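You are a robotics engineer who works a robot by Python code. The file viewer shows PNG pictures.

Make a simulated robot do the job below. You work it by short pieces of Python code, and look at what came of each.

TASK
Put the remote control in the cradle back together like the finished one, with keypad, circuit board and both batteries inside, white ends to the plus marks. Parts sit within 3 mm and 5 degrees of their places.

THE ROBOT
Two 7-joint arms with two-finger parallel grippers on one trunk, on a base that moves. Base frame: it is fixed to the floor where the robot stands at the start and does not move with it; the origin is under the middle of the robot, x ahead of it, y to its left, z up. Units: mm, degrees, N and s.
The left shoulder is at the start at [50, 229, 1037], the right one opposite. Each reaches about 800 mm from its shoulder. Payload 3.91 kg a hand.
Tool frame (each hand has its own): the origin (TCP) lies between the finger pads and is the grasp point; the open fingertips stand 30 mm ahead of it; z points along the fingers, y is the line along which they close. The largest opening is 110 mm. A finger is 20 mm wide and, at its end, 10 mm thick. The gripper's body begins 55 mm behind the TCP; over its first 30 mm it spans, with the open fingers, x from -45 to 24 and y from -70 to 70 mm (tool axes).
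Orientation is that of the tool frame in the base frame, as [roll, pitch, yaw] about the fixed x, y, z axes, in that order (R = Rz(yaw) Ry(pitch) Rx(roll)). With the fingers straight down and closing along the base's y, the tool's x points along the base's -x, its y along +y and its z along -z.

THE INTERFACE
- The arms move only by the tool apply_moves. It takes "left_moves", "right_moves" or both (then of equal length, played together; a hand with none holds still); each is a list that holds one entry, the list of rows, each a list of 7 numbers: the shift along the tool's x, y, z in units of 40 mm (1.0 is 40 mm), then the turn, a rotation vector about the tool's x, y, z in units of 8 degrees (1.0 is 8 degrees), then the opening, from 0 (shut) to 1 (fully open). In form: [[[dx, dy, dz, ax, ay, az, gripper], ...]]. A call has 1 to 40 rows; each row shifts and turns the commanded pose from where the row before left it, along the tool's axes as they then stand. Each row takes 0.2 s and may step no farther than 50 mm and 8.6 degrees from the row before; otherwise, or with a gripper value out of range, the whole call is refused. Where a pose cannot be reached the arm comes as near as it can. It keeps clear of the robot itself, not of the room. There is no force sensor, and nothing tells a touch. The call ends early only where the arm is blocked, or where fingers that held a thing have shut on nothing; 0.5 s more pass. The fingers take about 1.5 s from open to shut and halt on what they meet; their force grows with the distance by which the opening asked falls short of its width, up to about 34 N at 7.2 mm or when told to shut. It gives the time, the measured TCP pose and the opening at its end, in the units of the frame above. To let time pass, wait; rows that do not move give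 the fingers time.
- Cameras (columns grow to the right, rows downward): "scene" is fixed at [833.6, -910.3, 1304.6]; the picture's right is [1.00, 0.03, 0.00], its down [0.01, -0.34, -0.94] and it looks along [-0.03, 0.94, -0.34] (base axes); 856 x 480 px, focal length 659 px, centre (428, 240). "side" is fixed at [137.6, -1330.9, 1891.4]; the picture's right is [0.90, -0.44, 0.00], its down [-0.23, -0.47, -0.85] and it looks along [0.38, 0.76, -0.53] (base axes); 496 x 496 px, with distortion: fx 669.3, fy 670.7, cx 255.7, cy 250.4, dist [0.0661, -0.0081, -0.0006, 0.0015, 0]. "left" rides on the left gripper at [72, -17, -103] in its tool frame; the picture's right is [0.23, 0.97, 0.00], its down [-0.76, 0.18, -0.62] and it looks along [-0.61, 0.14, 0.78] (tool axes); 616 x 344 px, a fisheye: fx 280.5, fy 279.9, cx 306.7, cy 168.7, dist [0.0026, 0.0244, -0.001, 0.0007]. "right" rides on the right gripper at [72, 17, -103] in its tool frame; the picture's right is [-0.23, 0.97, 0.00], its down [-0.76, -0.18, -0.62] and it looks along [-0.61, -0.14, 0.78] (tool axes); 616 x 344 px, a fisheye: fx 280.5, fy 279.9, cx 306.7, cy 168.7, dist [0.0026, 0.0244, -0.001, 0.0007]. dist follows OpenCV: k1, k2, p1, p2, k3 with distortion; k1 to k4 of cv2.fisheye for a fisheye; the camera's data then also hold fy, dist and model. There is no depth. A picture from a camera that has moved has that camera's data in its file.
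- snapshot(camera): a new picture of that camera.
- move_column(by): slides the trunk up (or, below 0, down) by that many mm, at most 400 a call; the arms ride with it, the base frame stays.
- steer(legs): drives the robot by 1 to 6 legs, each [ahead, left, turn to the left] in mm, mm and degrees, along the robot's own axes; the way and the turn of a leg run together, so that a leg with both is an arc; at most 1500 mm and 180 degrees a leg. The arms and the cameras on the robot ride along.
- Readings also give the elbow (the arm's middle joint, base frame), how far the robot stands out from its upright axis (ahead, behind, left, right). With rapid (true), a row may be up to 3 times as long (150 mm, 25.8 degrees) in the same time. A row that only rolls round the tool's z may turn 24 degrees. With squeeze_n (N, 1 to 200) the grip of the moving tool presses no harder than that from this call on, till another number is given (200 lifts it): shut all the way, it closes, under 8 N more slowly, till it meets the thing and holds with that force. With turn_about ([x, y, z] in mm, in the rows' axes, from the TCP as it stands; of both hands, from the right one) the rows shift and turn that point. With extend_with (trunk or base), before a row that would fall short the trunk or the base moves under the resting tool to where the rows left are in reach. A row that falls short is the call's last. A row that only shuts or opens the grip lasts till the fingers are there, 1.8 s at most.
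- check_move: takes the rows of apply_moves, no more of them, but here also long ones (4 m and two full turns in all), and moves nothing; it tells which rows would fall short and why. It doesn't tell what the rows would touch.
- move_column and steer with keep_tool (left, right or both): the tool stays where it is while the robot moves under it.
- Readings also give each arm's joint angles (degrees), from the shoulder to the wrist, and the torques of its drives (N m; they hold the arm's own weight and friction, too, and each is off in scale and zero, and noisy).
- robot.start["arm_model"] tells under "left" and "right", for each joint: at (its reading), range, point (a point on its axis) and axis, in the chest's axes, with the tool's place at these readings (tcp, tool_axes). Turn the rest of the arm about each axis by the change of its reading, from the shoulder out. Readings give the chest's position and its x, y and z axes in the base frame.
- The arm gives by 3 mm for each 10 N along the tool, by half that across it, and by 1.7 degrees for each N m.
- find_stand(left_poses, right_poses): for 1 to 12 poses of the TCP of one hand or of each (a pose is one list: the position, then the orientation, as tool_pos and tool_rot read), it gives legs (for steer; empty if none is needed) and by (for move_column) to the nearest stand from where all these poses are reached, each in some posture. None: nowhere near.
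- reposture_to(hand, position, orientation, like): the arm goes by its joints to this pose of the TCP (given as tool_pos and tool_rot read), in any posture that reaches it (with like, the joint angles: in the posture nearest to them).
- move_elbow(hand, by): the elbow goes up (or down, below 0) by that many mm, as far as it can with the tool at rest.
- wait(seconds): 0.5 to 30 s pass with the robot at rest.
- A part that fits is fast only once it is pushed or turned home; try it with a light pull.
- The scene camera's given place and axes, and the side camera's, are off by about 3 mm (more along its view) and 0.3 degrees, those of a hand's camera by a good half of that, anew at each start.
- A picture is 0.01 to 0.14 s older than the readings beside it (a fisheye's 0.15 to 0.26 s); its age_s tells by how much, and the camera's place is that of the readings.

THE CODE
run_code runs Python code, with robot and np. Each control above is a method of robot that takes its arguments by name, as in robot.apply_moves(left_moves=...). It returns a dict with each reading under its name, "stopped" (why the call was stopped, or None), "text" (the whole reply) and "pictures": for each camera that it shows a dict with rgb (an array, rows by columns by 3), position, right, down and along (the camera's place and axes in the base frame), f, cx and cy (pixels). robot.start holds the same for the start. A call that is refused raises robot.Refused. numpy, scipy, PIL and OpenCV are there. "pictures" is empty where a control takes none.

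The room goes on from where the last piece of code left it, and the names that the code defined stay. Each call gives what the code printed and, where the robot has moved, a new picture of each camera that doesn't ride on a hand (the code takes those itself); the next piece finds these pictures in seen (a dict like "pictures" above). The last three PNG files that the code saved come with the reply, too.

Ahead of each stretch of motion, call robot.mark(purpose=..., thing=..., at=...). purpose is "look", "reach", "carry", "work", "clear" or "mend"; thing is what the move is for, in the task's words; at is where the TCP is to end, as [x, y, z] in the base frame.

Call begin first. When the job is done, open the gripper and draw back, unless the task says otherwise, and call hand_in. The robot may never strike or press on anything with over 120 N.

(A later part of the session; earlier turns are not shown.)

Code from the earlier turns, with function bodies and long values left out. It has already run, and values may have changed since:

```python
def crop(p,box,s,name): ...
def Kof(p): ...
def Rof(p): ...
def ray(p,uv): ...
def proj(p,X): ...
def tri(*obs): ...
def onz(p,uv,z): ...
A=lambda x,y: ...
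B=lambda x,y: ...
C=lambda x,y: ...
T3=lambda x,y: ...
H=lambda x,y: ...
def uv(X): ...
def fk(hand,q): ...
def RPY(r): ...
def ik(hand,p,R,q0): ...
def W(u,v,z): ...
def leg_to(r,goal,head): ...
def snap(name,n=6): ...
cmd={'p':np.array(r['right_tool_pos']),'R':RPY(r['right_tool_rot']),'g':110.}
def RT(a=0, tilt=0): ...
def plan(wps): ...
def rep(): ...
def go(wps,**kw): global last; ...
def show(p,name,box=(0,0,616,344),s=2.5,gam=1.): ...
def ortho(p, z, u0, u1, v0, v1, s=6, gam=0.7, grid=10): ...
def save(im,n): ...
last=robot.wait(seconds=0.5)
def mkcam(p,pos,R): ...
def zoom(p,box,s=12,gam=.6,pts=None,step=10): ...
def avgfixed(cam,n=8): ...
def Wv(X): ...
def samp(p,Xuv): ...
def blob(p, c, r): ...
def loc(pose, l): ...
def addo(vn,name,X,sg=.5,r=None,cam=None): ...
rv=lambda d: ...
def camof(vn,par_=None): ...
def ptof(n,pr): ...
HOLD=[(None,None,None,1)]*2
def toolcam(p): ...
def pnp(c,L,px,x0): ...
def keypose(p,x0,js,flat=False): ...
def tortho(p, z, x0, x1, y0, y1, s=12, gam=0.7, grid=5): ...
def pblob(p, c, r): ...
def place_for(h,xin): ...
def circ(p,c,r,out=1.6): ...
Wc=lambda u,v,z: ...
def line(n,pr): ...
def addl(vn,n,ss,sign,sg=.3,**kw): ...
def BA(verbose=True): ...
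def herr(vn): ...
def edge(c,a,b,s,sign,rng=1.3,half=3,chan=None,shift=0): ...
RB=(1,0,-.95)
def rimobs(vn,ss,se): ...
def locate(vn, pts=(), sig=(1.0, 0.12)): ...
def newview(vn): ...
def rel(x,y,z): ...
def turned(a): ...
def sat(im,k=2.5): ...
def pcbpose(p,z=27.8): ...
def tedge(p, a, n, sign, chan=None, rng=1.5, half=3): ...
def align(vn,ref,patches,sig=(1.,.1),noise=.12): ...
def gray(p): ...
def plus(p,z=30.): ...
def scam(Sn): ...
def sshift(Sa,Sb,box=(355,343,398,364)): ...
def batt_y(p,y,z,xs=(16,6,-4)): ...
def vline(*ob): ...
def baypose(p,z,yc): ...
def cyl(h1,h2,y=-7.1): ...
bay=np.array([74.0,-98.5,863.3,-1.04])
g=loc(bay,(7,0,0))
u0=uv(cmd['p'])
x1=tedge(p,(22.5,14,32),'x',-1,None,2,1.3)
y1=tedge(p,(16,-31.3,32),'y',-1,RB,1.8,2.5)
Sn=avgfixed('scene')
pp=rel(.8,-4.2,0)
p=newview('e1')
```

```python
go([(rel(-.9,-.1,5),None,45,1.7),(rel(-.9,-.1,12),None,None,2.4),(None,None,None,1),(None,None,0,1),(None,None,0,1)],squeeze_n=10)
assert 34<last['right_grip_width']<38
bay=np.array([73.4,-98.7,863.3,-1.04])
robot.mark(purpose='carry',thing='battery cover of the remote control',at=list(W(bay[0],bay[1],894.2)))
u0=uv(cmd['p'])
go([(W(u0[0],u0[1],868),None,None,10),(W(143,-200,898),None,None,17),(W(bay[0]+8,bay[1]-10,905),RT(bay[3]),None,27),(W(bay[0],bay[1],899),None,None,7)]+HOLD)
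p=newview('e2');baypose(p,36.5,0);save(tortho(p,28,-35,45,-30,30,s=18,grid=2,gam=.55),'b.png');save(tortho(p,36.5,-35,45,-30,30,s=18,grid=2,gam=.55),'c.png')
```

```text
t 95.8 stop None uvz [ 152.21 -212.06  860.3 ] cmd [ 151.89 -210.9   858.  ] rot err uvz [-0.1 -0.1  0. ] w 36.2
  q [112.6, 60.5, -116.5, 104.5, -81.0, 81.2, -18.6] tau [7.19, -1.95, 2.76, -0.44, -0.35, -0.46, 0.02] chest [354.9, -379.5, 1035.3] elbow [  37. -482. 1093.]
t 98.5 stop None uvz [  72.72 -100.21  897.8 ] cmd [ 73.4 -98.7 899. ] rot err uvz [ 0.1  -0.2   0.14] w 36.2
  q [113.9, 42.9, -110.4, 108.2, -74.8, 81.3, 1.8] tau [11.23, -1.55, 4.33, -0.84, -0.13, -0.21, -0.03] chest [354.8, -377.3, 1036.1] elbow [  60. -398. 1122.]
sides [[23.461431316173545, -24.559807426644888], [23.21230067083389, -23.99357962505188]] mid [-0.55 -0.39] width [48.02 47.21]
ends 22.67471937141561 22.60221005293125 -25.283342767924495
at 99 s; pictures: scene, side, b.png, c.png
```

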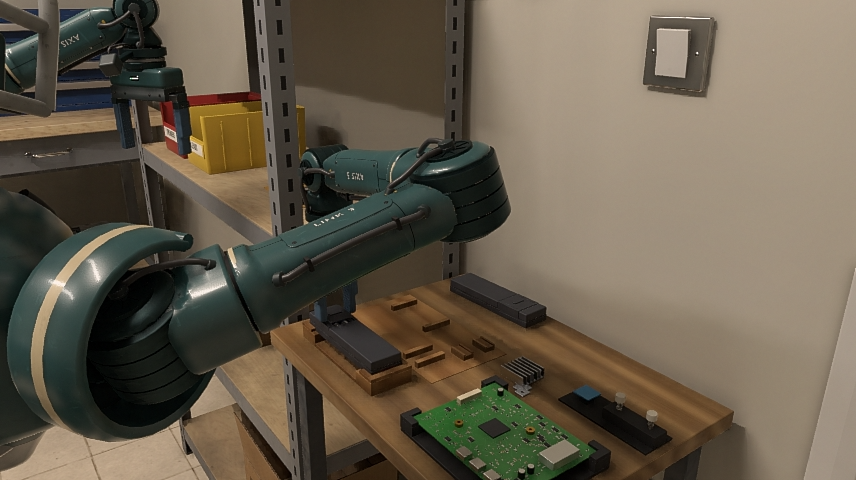

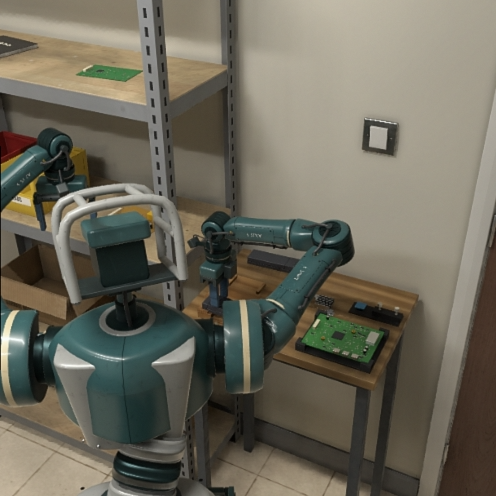

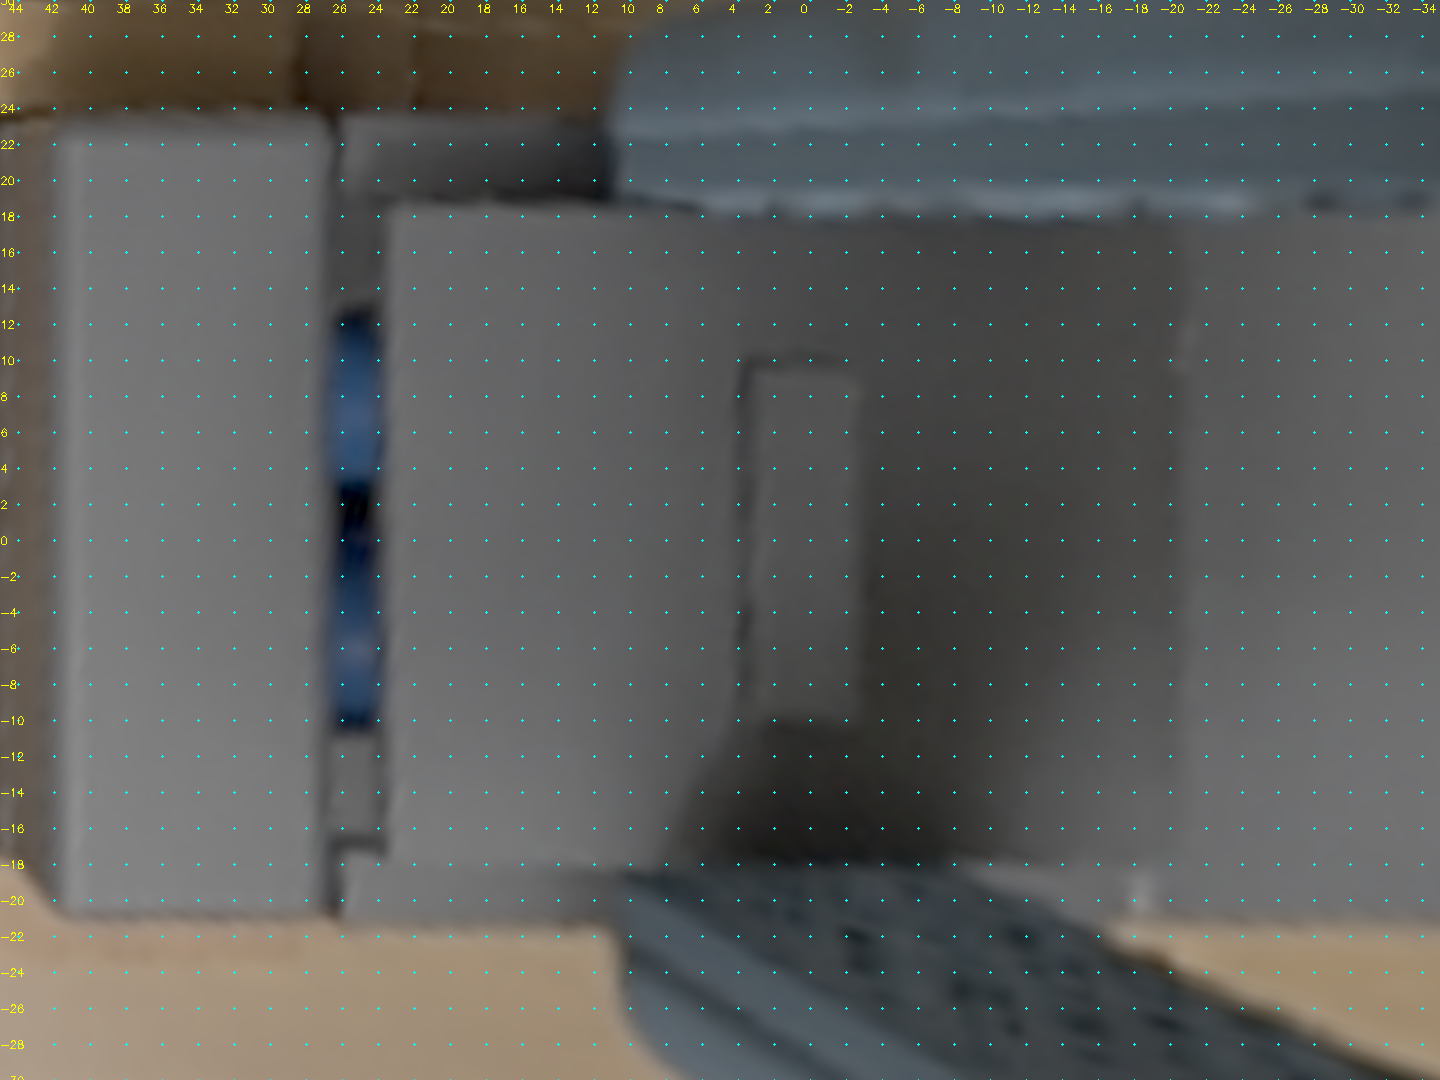

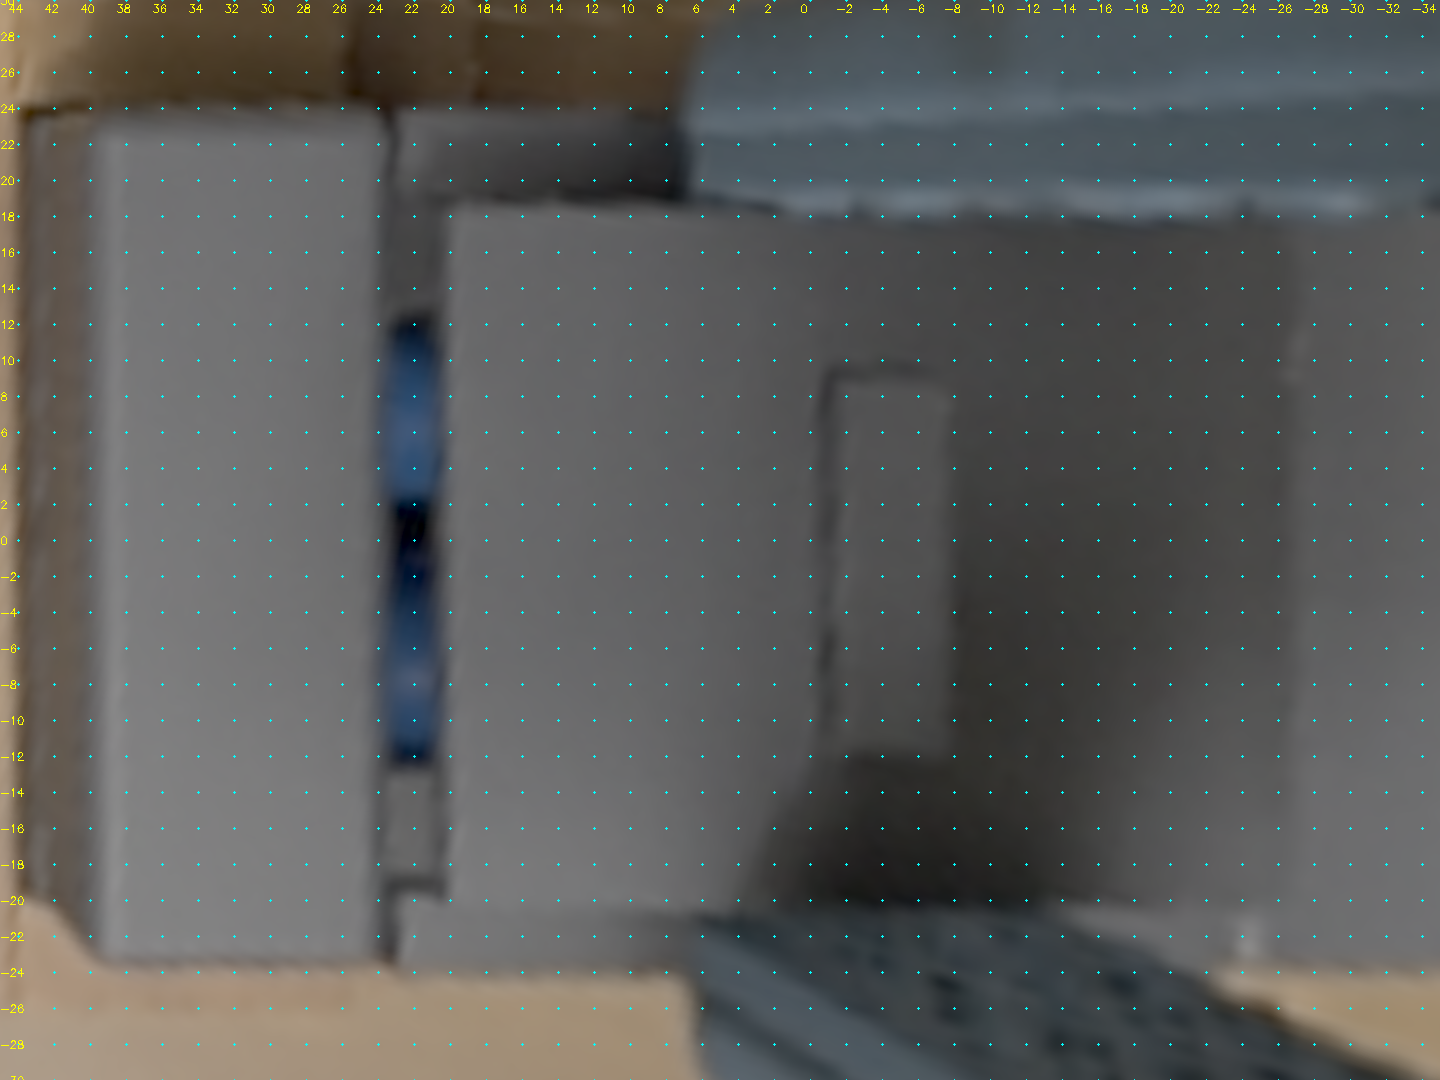

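```python
go([(rel(-.4,-.2,2.2),None,None,1.1),(rel(-.4,-.2,4.7),None,None,1.3)]+HOLD)
p=newview('e3');baypose(p,31.8,0);save(tortho(p,31,-35,45,-30,30,s=18,grid=2,gam=.55),'b.png')
```

```text
t 100.0 stop None uvz [ 72.75 -99.35 893.3 ] cmd [ 73.19 -99.1  894.3 ] rot err uvz [ 0.1  -0.1   0.14] w 36.2
  q [113.5, 43.0, -110.6, 108.4, -75.2, 80.9, 1.9] tau [10.54, -1.33, 4.27, -0.86, 0.04, -0.03, -0.03] chest [354.7, -377.3, 1036.2] elbow [  58. -395. 1126.]
sides [[24.121515957258914, -23.686918130562177], [24.09120549771392, -23.157784997426024]] mid [0.22 0.47] width [47.81 47.25]
ends 23.127465969178253 23.321229711053874 -23.512590241546974
at 100 s; pictures: scene, side, b.png
```

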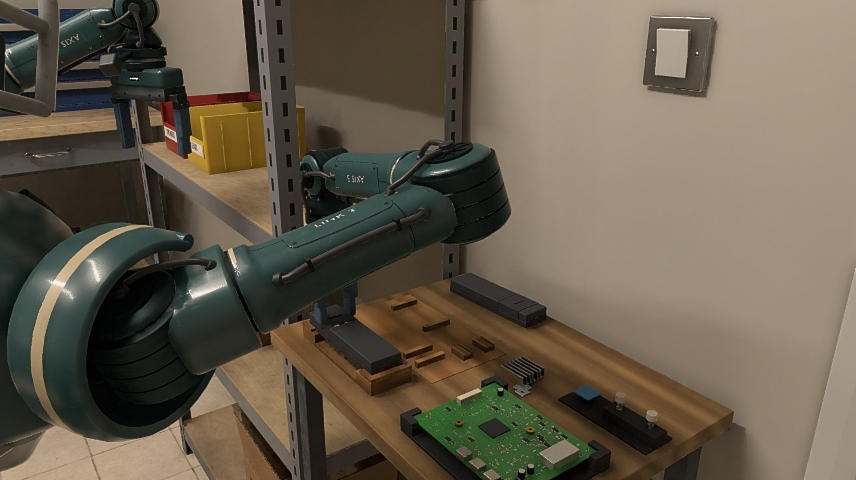

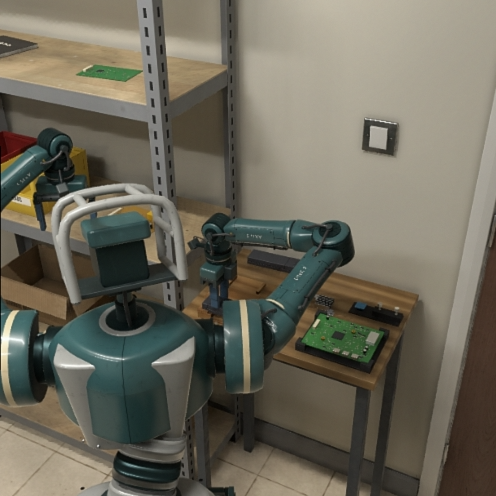

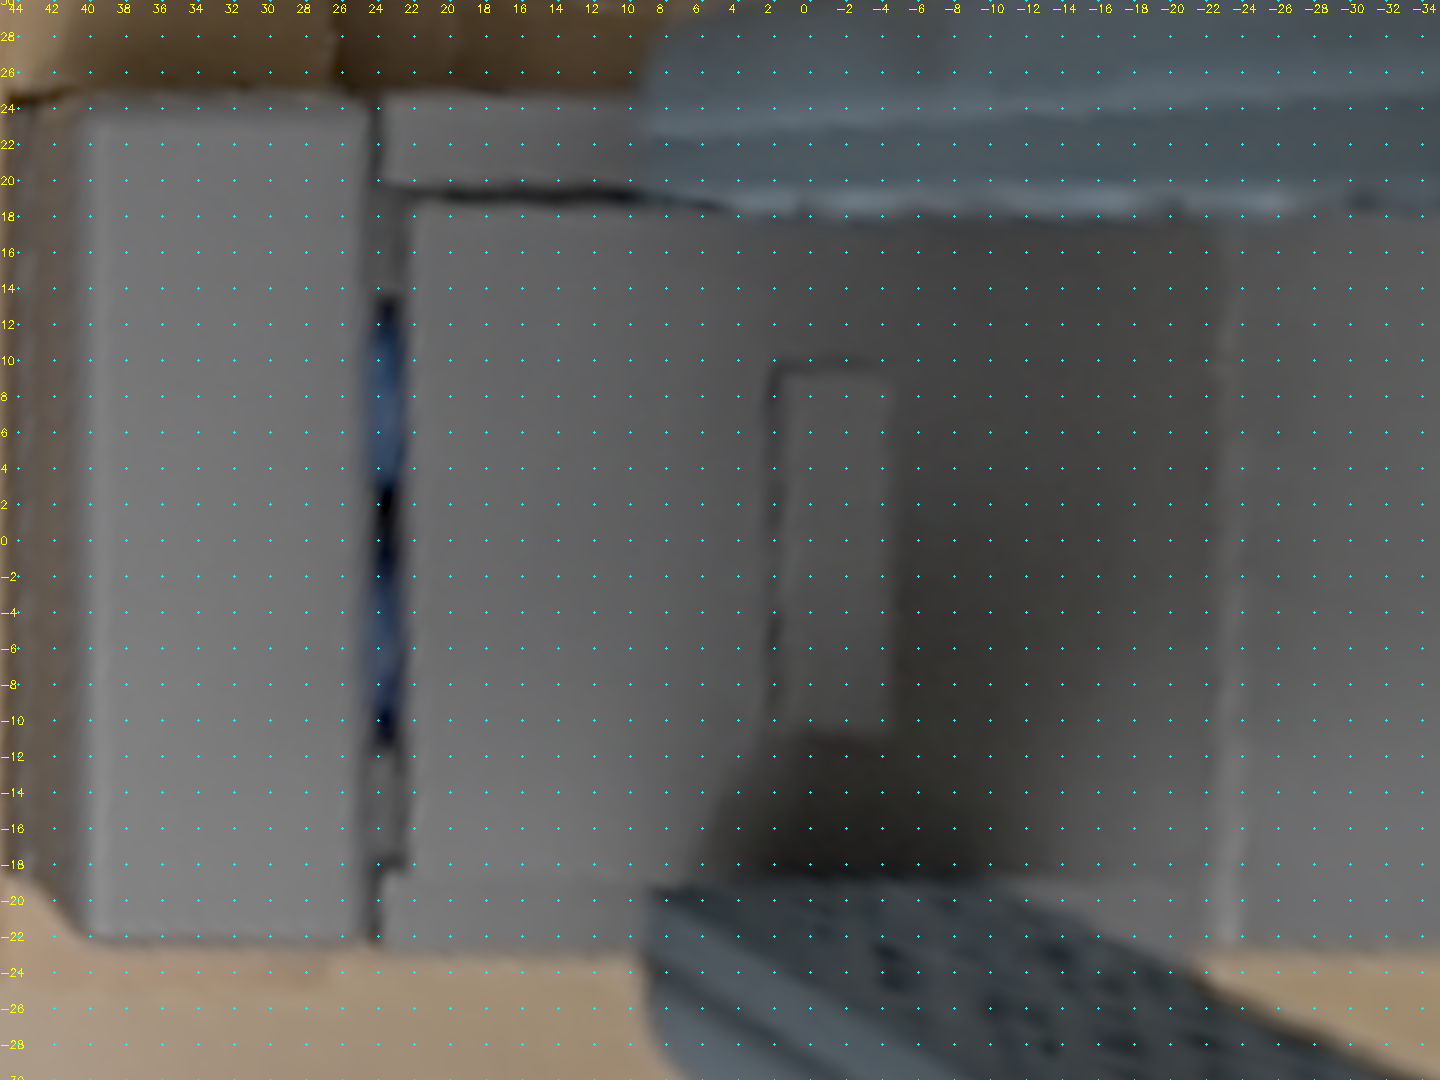

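```python
go([(rel(.1,.6,.2),None,None,1)]+HOLD)
p=newview('e4');baypose(p,31.8,0);y1=tedge(p,(16,-24,31.8),'y',-1,RB,1.8,2.5);y2=tedge(p,(16,24,31.8),'y',1,RB,1.8,2.5)
save(tortho(p,31,-35,45,-30,30,s=18,grid=2,gam=.55),'a.png')
assert -.75<(y1+y2)/2<0.05
robot.mark(purpose='clear',thing='battery cover of the remote control',at=list(rel(0,0,-6)))
go([(None,None,43,1),(rel(0,0,-6),None,None,3)]+HOLD)
p=newview('e5');baypose(p,37.8,0);save(tortho(p,37.8,-35,45,-30,30,s=18,grid=2,gam=.55),'b.png')
Sn=avgfixed('scene');save(zoom(Sn,(300,295,380,355),s=16,gam=.5),'c.png')
```

```text
t 100.7 stop None uvz [ 73.46 -99.27 893.2 ] cmd [ 73.79 -99.01 894.1 ] rot err uvz [ 0.1  -0.1   0.24] w 36.2
  q [113.4, 42.9, -110.6, 108.1, -75.1, 81.0, 1.6] tau [10.69, -1.33, 3.5, -0.83, 0.0, -0.22, 0.08] chest [354.7, -377.4, 1036.2] elbow [  58. -395. 1126.]
sides [[23.93600153825231, -23.9154447828776], [23.967589284436926, -23.36278454472162]] mid [0.01 0.3 ] width [47.85 47.33]
ends 22.99861201286773 23.283556691766663 -23.56526543636285
t 102.1 stop None uvz [ 73.18 -99.3  899.2 ] cmd [ 73.79 -99.01 900.1 ] rot err uvz [ 0.1  -0.2  -0.16] w 43.3
  q [113.9, 43.0, -110.1, 108.0, -74.5, 81.7, 2.0] tau [12.01, -0.64, 4.47, -1.7, 0.03, 0.03, 0.06] chest [354.8, -377.3, 1036.1] elbow [  60. -397. 1127.]
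sides [[23.35749308345406, -24.95217087023478], [23.00105228572838, -24.50004101113338]] mid [-0.8  -0.75] width [48.31 47.5 ]
ends 23.00163201780301 22.747055895909476 -24.052527123630387
at 102 s; pictures: scene, side, a.png, b.png, c.png
```

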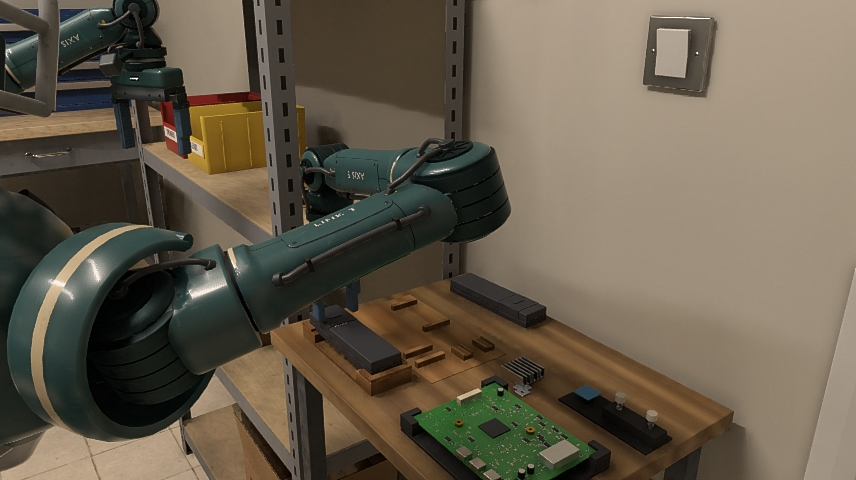

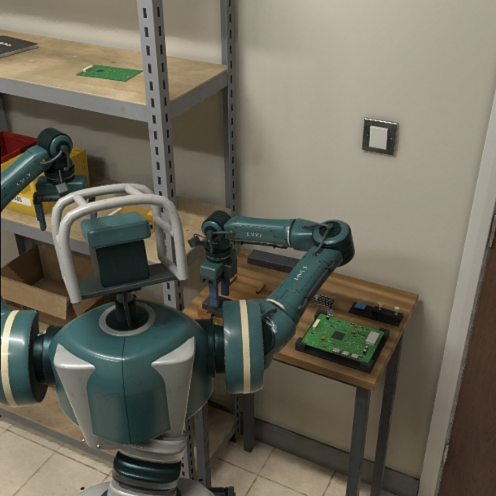

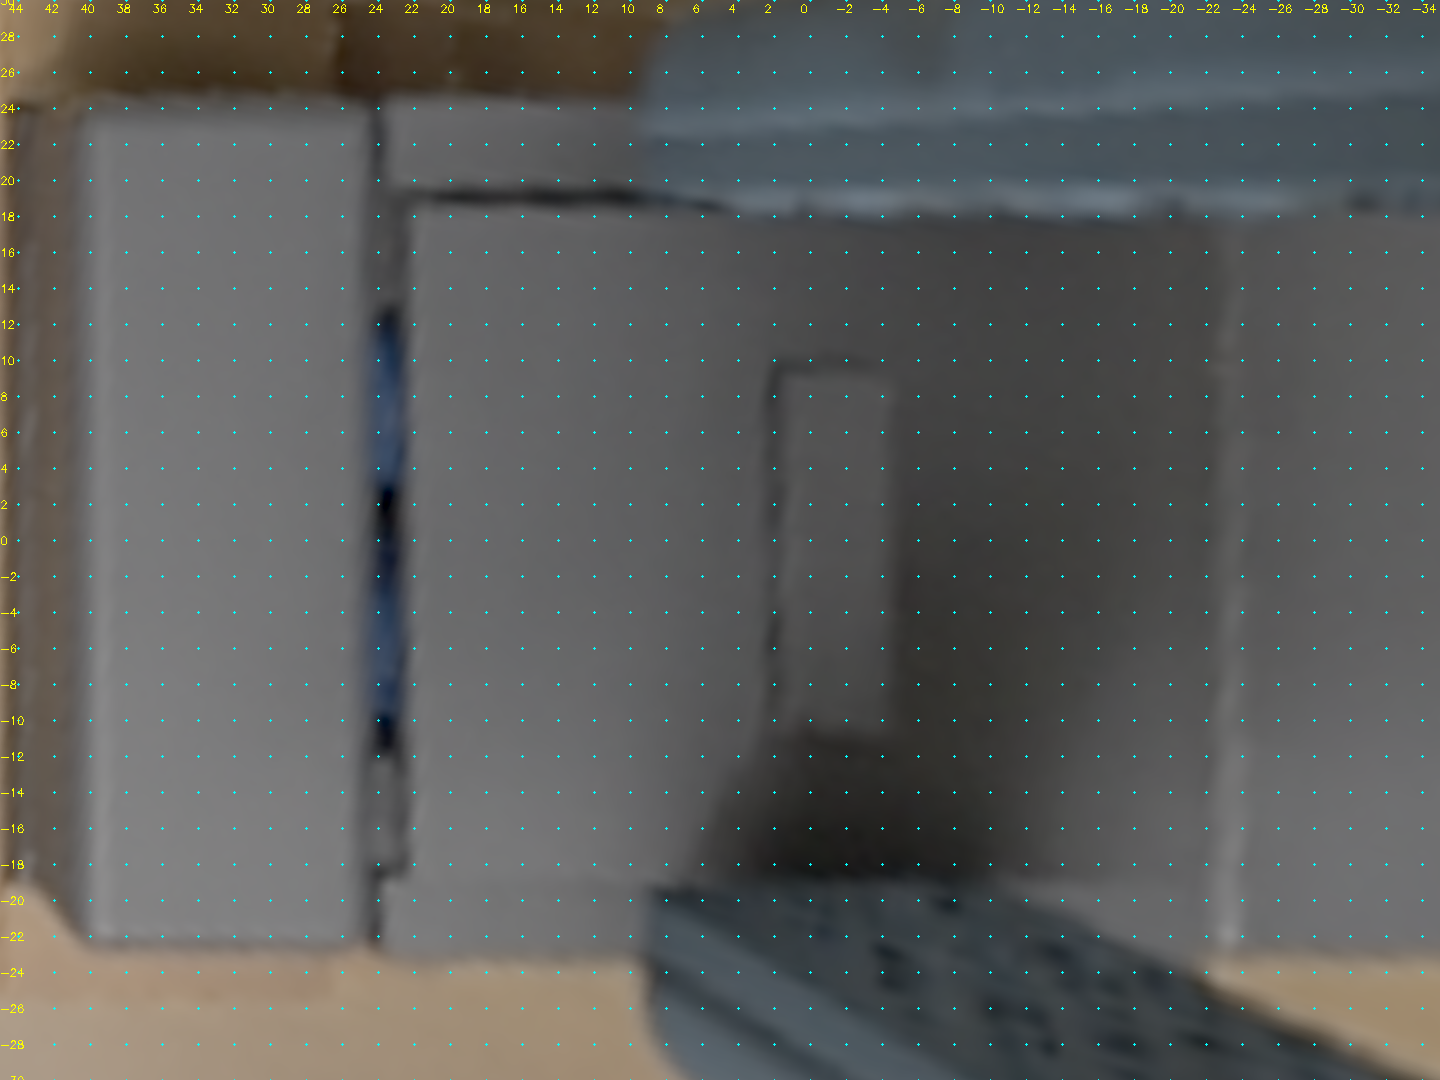

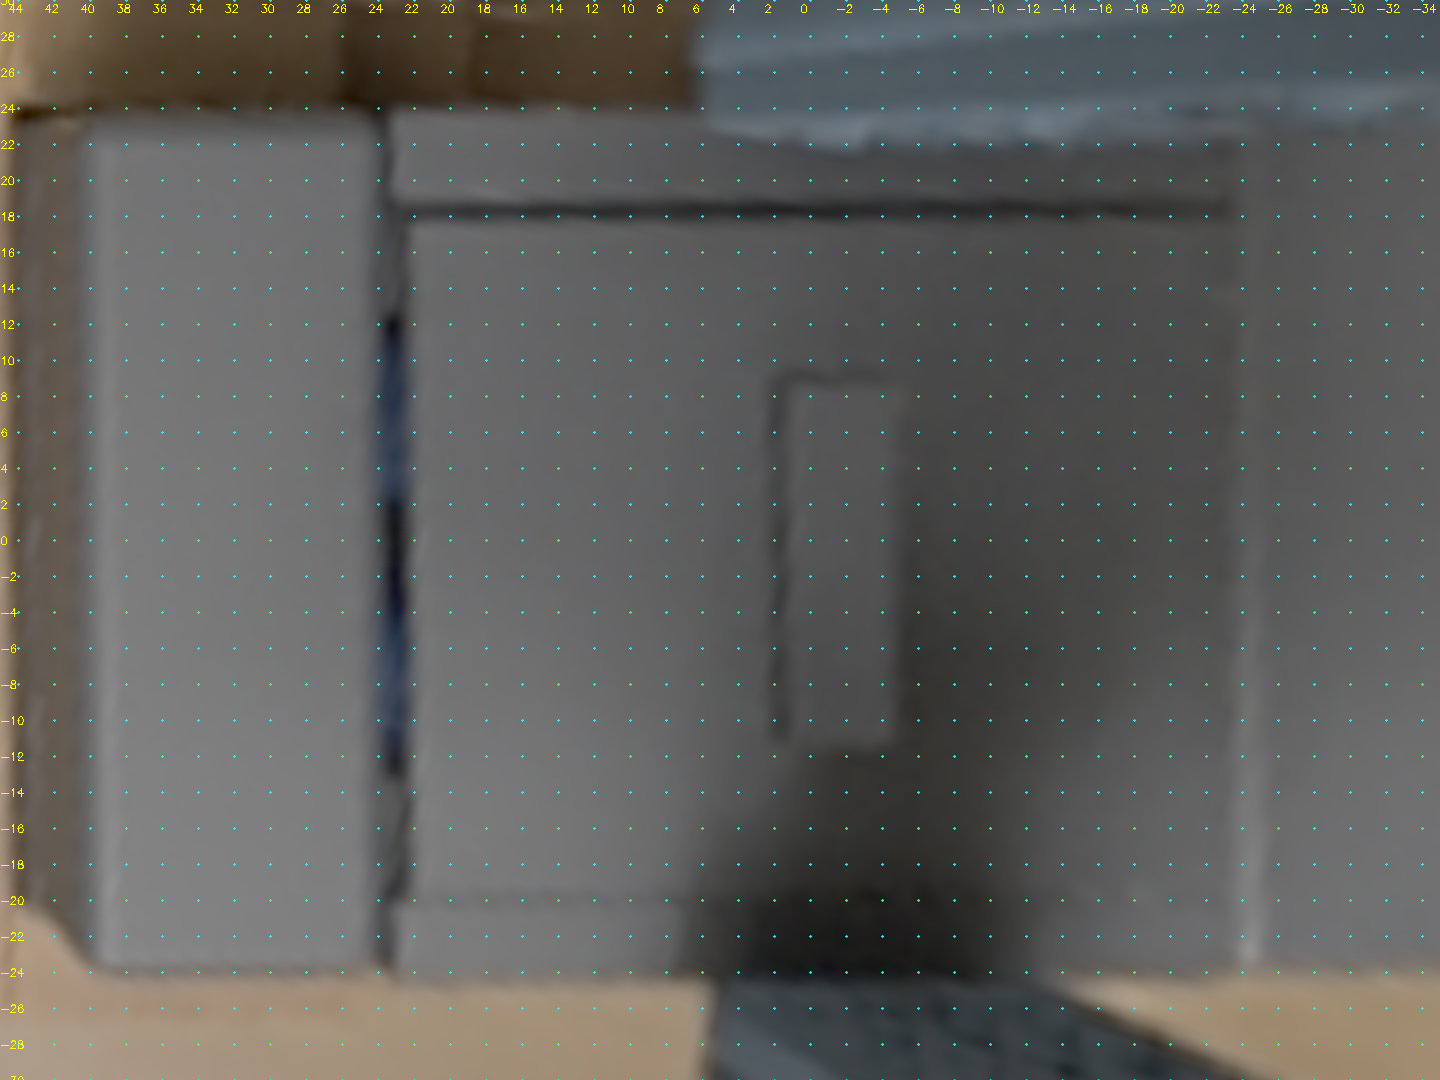

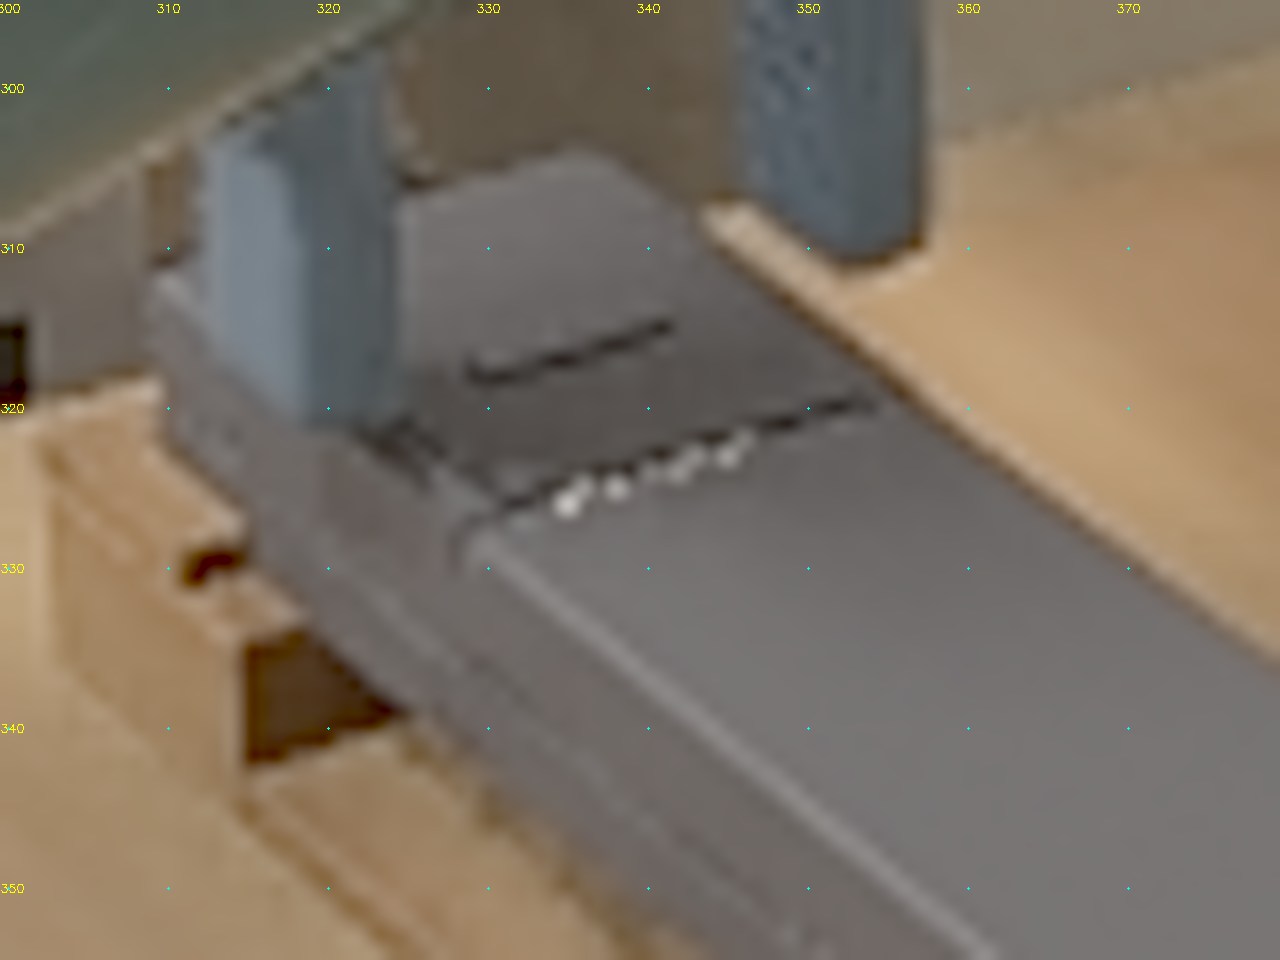

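```python
S5=Sn
pp=rel(-.3,-.5,0)
robot.mark(purpose='work',thing='battery cover of the remote control',at=[pp[0],pp[1],895.])
go([(pp,None,0,1),(None,None,0,1),(np.r_[pp[:2],889],None,None,1.5)]+HOLD,squeeze_n=10)
p=newview('e6');baypose(p,33.3,0);save(tortho(p,33.3,-35,45,-30,30,s=18,grid=2,gam=.55),'b.png')
Sn=avgfixed('scene');save(zoom(Sn,(300,295,380,355),s=16,gam=.5),'c.png')
```

```text
t 107.3 stop None uvz [  73.33 -100.57  894.9 ] cmd [ 73.29 -99.3  889.  ] rot err uvz [ 0.09 -0.5  -0.26] w 0.0
  q [113.3, 43.1, -110.2, 108.3, -75.4, 81.1, 2.3] tau [6.21, -1.82, 1.65, 0.03, -0.07, -0.94, 0.0] chest [353.9, -378.0, 1036.7] elbow [  61. -397. 1124.]
sides [[23.330523249588804, -24.42015836003242], [23.17081520224445, -24.03498468197347]] mid [-0.54 -0.43] width [47.75 47.21]
ends 23.87942491504716 23.48162605519557 -22.68628084391465
at 107 s; pictures: scene, side, b.png, c.png
```

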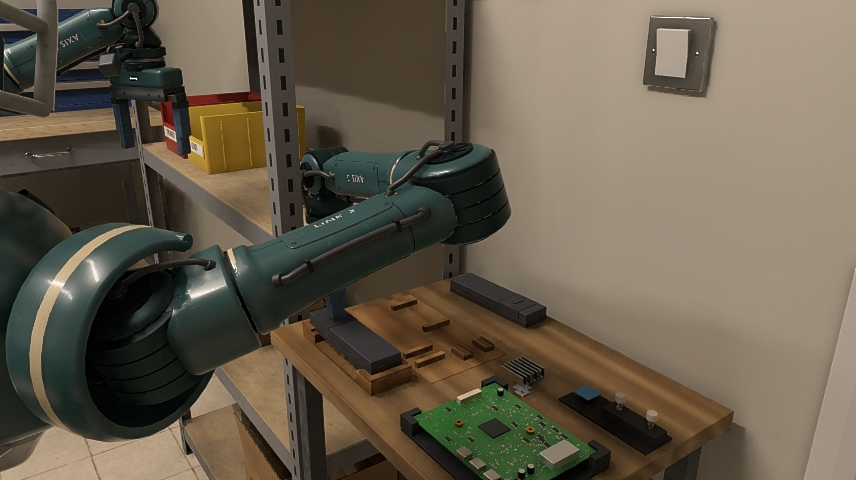

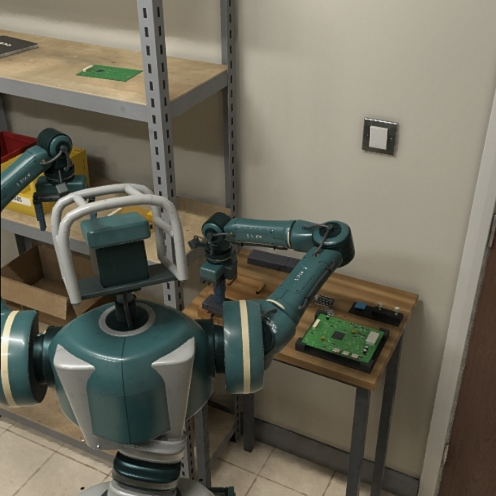

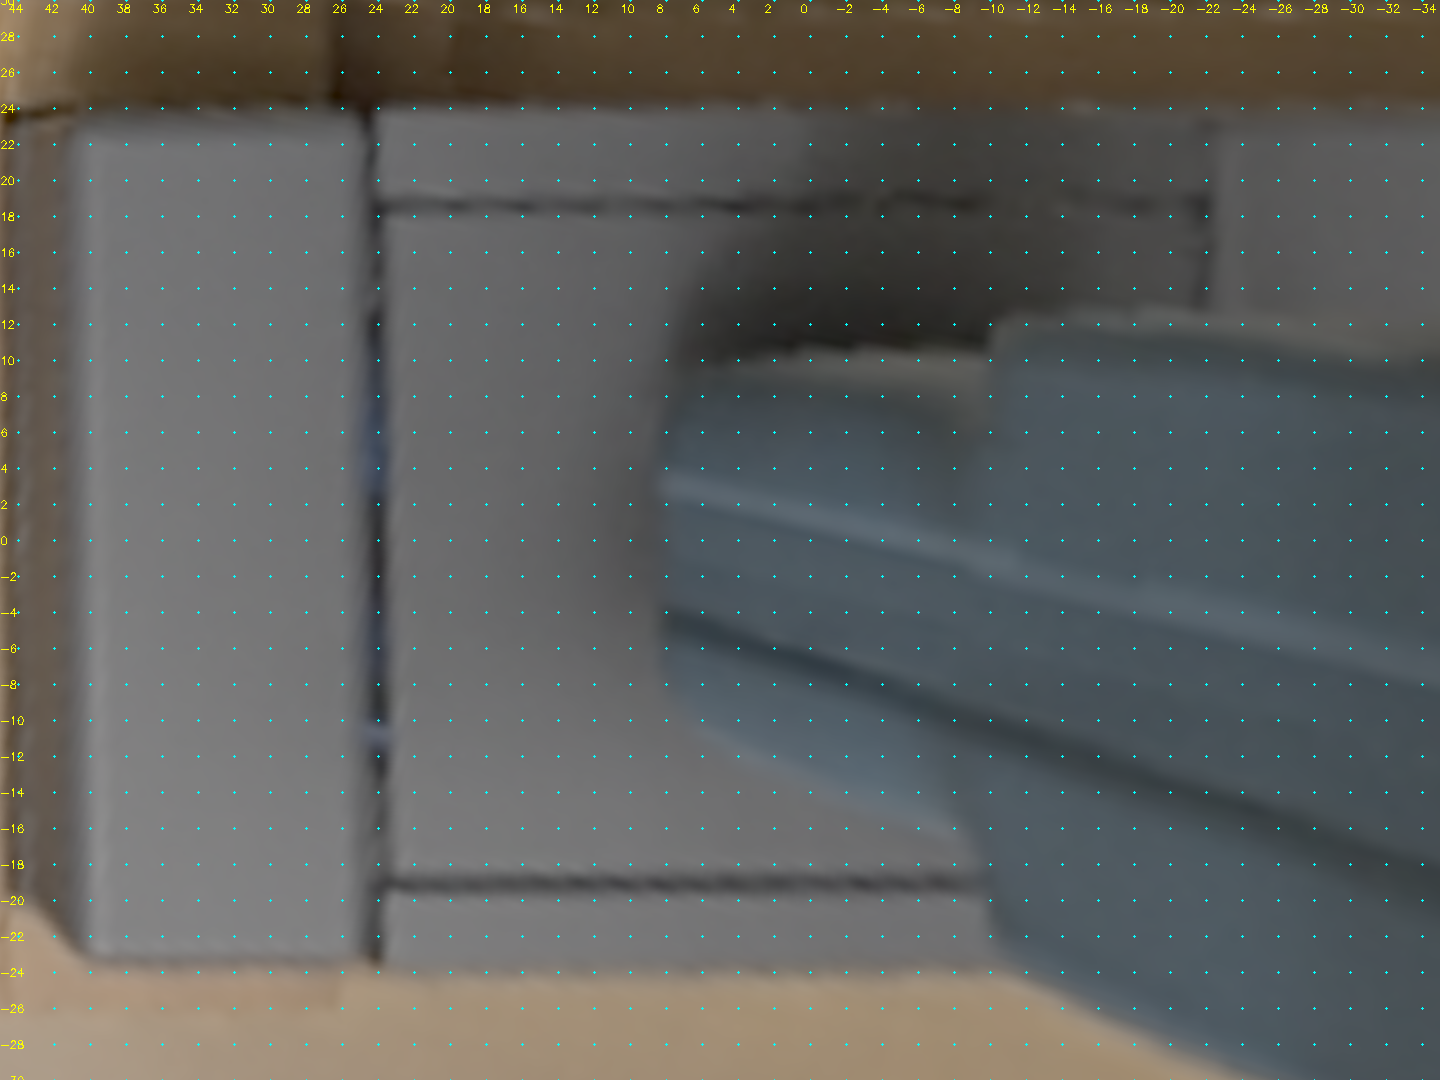

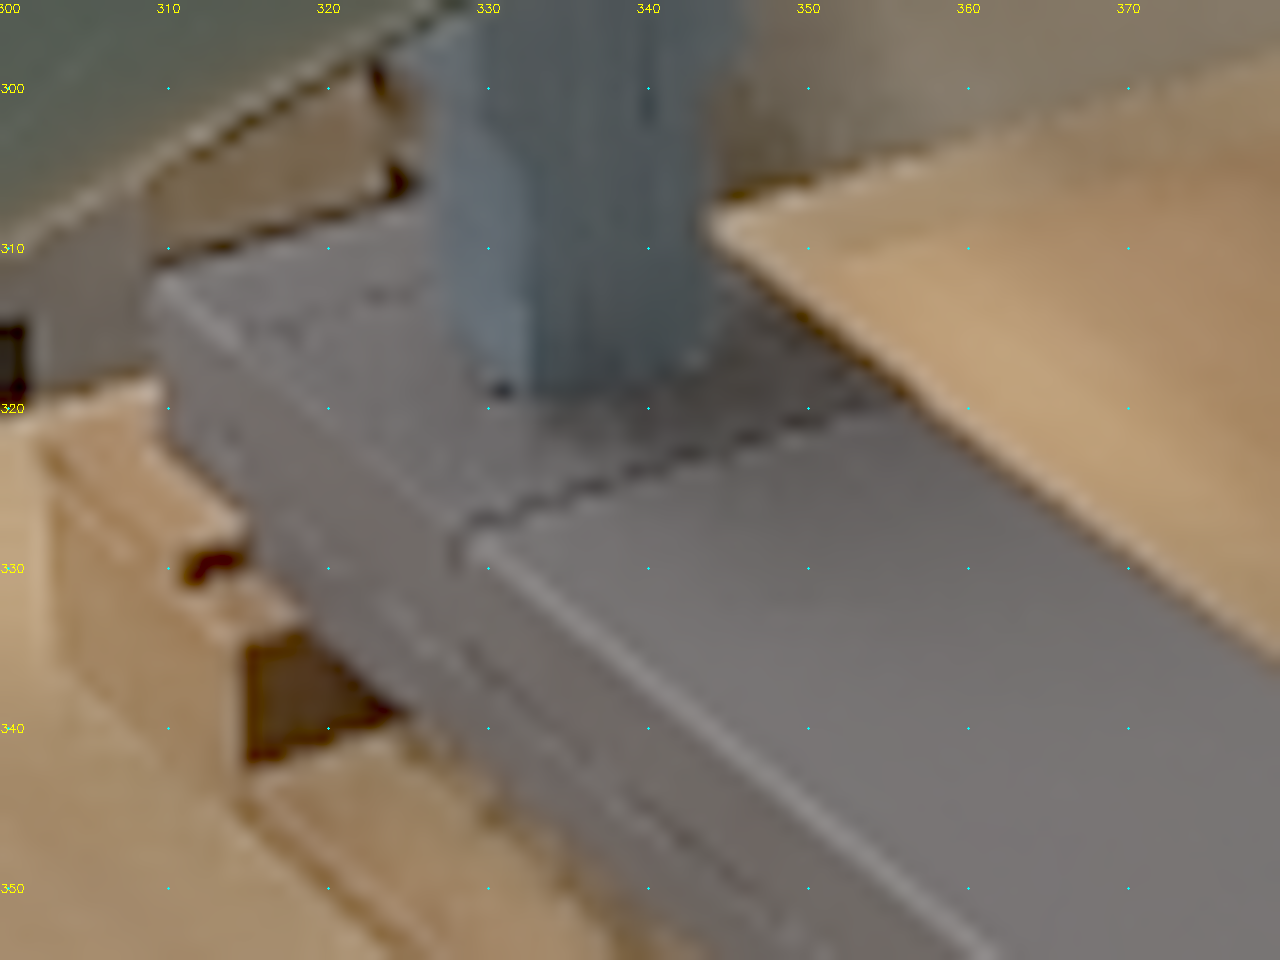

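```python
go([(np.r_[pp[:2],898],None,None,4.5),(None,None,27,1),(np.r_[pp[:2],894.2],None,None,1.3)]+HOLD)
p=newview('e7');baypose(p,31.8,0);save(tortho(p,31.8,-35,45,-30,30,s=14,grid=2,gam=.55),'a.png')
S7=avgfixed('scene')
go([(None,None,0,1),(None,None,0,1)],squeeze_n=4)
assert 17<last['right_grip_width']<22
go([(np.r_[pp[:2],897],None,None,.7)]+HOLD)
p=newview('e8');baypose(p,31.8,0);save(tortho(p,31.8,-35,45,-30,30,s=14,grid=2,gam=.55),'b.png')
Sn=avgfixed('scene');save(np.hstack([zoom(q,(298,295,368,355),s=11,gam=.5) for q in(S7,Sn)]),'c.png')
```

```text
t 109.4 stop None uvz [ 73.93 -99.64 893.9 ] cmd [ 73.29 -99.3  894.2 ] rot err uvz [ 0.1  -0.2  -0.26] w 27.0
  q [113.1, 43.1, -110.2, 108.4, -75.4, 81.2, 2.4] tau [11.0, -1.58, 3.85, -1.1, 0.04, 0.0, -0.03] chest [354.7, -379.1, 1036.9] elbow [  61. -397. 1124.]
sides [[23.410281764087383, -24.497948821042165], [23.06913213214562, -24.182743884937107]] mid [-0.54 -0.56] width [47.91 47.25]
ends 23.74864220388528 23.45968830721794 -21.71911482177516
t 110.6 stop None uvz [ 73.85 -99.58 893.9 ] cmd [ 73.29 -99.3  894.2 ] rot err uvz [ 0.09 -0.3   0.04] w 19.6
  q [113.1, 43.1, -110.1, 108.3, -75.4, 81.2, 2.0] tau [10.92, -1.12, 4.41, -1.54, 0.03, -0.17, -0.1] chest [354.7, -379.1, 1036.9] elbow [  61. -397. 1124.]
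t 112.2 stop stopped in row 6 (right hand): the held thing left the tool; the commanded pose is now the measured one uvz [ 73.13 -99.52 894.4 ] cmd [ 73.29 -99.3  897.  ] rot err uvz [ 0.1  -0.2   0.14] w 9.3
  q [113.3, 43.1, -109.9, 108.3, -75.2, 81.5, 2.0] tau [11.88, -0.65, 4.2, -1.69, -0.02, 0.02, 0.0] chest [354.7, -379.1, 1036.9] elbow [  57. -394. 1124.]
Traceback (most recent call last):
  File "code61", line 7, in <module>
    go([(np.r_[pp[:2],897],None,None,.7)]+HOLD)
    ~~^^^^^^^^^^^^^^^^^^^^^^^^^^^^^^^^^^^^^^^^^
  File "code7", line 41, in go
    if last['stopped']: raise RuntimeError(last['text'])
                        ^^^^^^^^^^^^^^^^^^^^^^^^^^^^^^^^
RuntimeError: time: 112.2
left_tool_pos: [367.4, 143.7, 1098.5]
left_tool_rot: [179.9, -0.1, -111.9]
left_grip_width: 109.7
left_joint angles: [115.2, 31.8, -82.1, 75.6, -73.0, 115.2, -130.8]
left_joint torques: [11.31, -1.54, 5.41, -0.35, 0.04, 0.06, 0.07]
left_elbow: [117.9, 37.3, 1156.6]
right_tool_pos: [680.9, -41.4, 894.4]
right_tool_rot: [179.8, -0.1, 127.1]
right_grip_width: 9.3
right_joint angles: [113.3, 43.1, -109.9, 108.3, -75.2, 81.5, 2.0]
right_joint torques: [11.88, -0.65, 4.2, -1.69, -0.02, 0.02, 0.0]
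right_elbow: [850.0, -283.3, 1124.0]
right joints allow a turn about the tool's z of: [180.0, -170.0]
trunk travel left (down, up): [-256.0, 247.0]
robot x, y, heading: [354.5, -376.8, 67.8]
stands out: [535.0, 295.0, 442.0, 495.0]
chest position: [354.7, -379.1, 1036.9]
chest axes: [[0.3759, 0.9267, 0.0], [-0.9267, 0.3759, 0.0], [0.0, 0.0, 1.0]]
stopped in row 6 (right hand): the held thing left the tool; the commanded pose is now the measured one
at 112 s; pictures: scene, side, a.png
```

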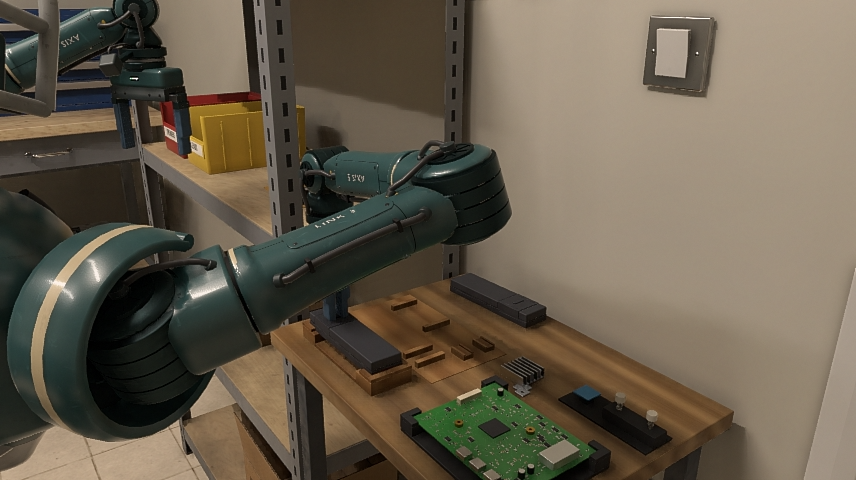

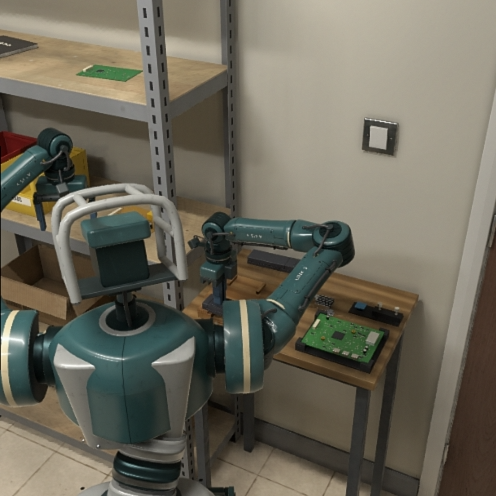

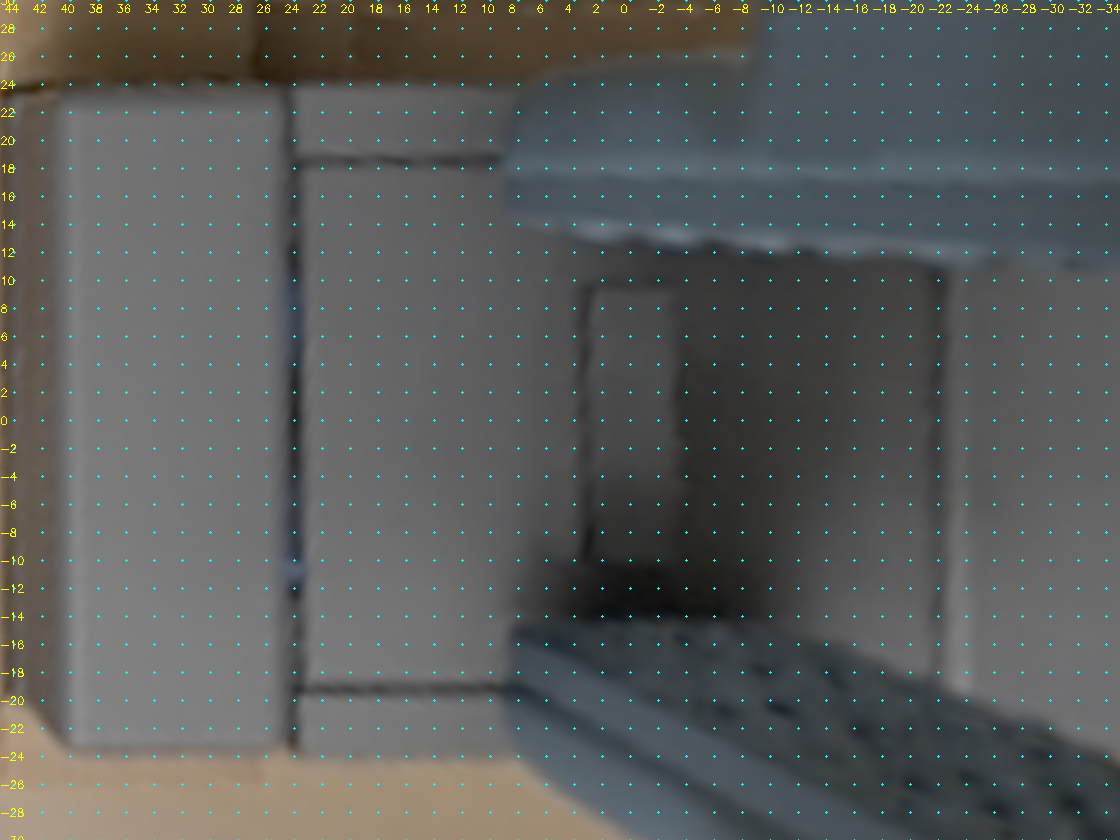

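```python
cmd.update(p=np.array(last['right_tool_pos']),R=RPY(last['right_tool_rot']),g=last['right_grip_width'])
p=newview('e8');baypose(p,33,0);save(tortho(p,33,-35,45,-30,30,s=14,grid=2,gam=.55),'b.png')
Sn=avgfixed('scene');print(sshift(S7,Sn),sshift(S7,Sn,(306,308,322,335)));save(np.hstack([zoom(q,(298,295,368,355),s=11,gam=.5) for q in(S7,Sn)]),'c.png')
```

```text
sides [[23.72445014468373, -23.824129811944488], [23.639718279885454, -23.2975836751502]] mid [-0.05  0.17] width [47.55 46.94]
ends 23.60799285067152 23.57018134242378 -22.293561243040806
(array([0.21, 0.12]), 0.998) (array([0.11, 0.03]), 0.894)
at 112 s; pictures: b.png, c.png
```

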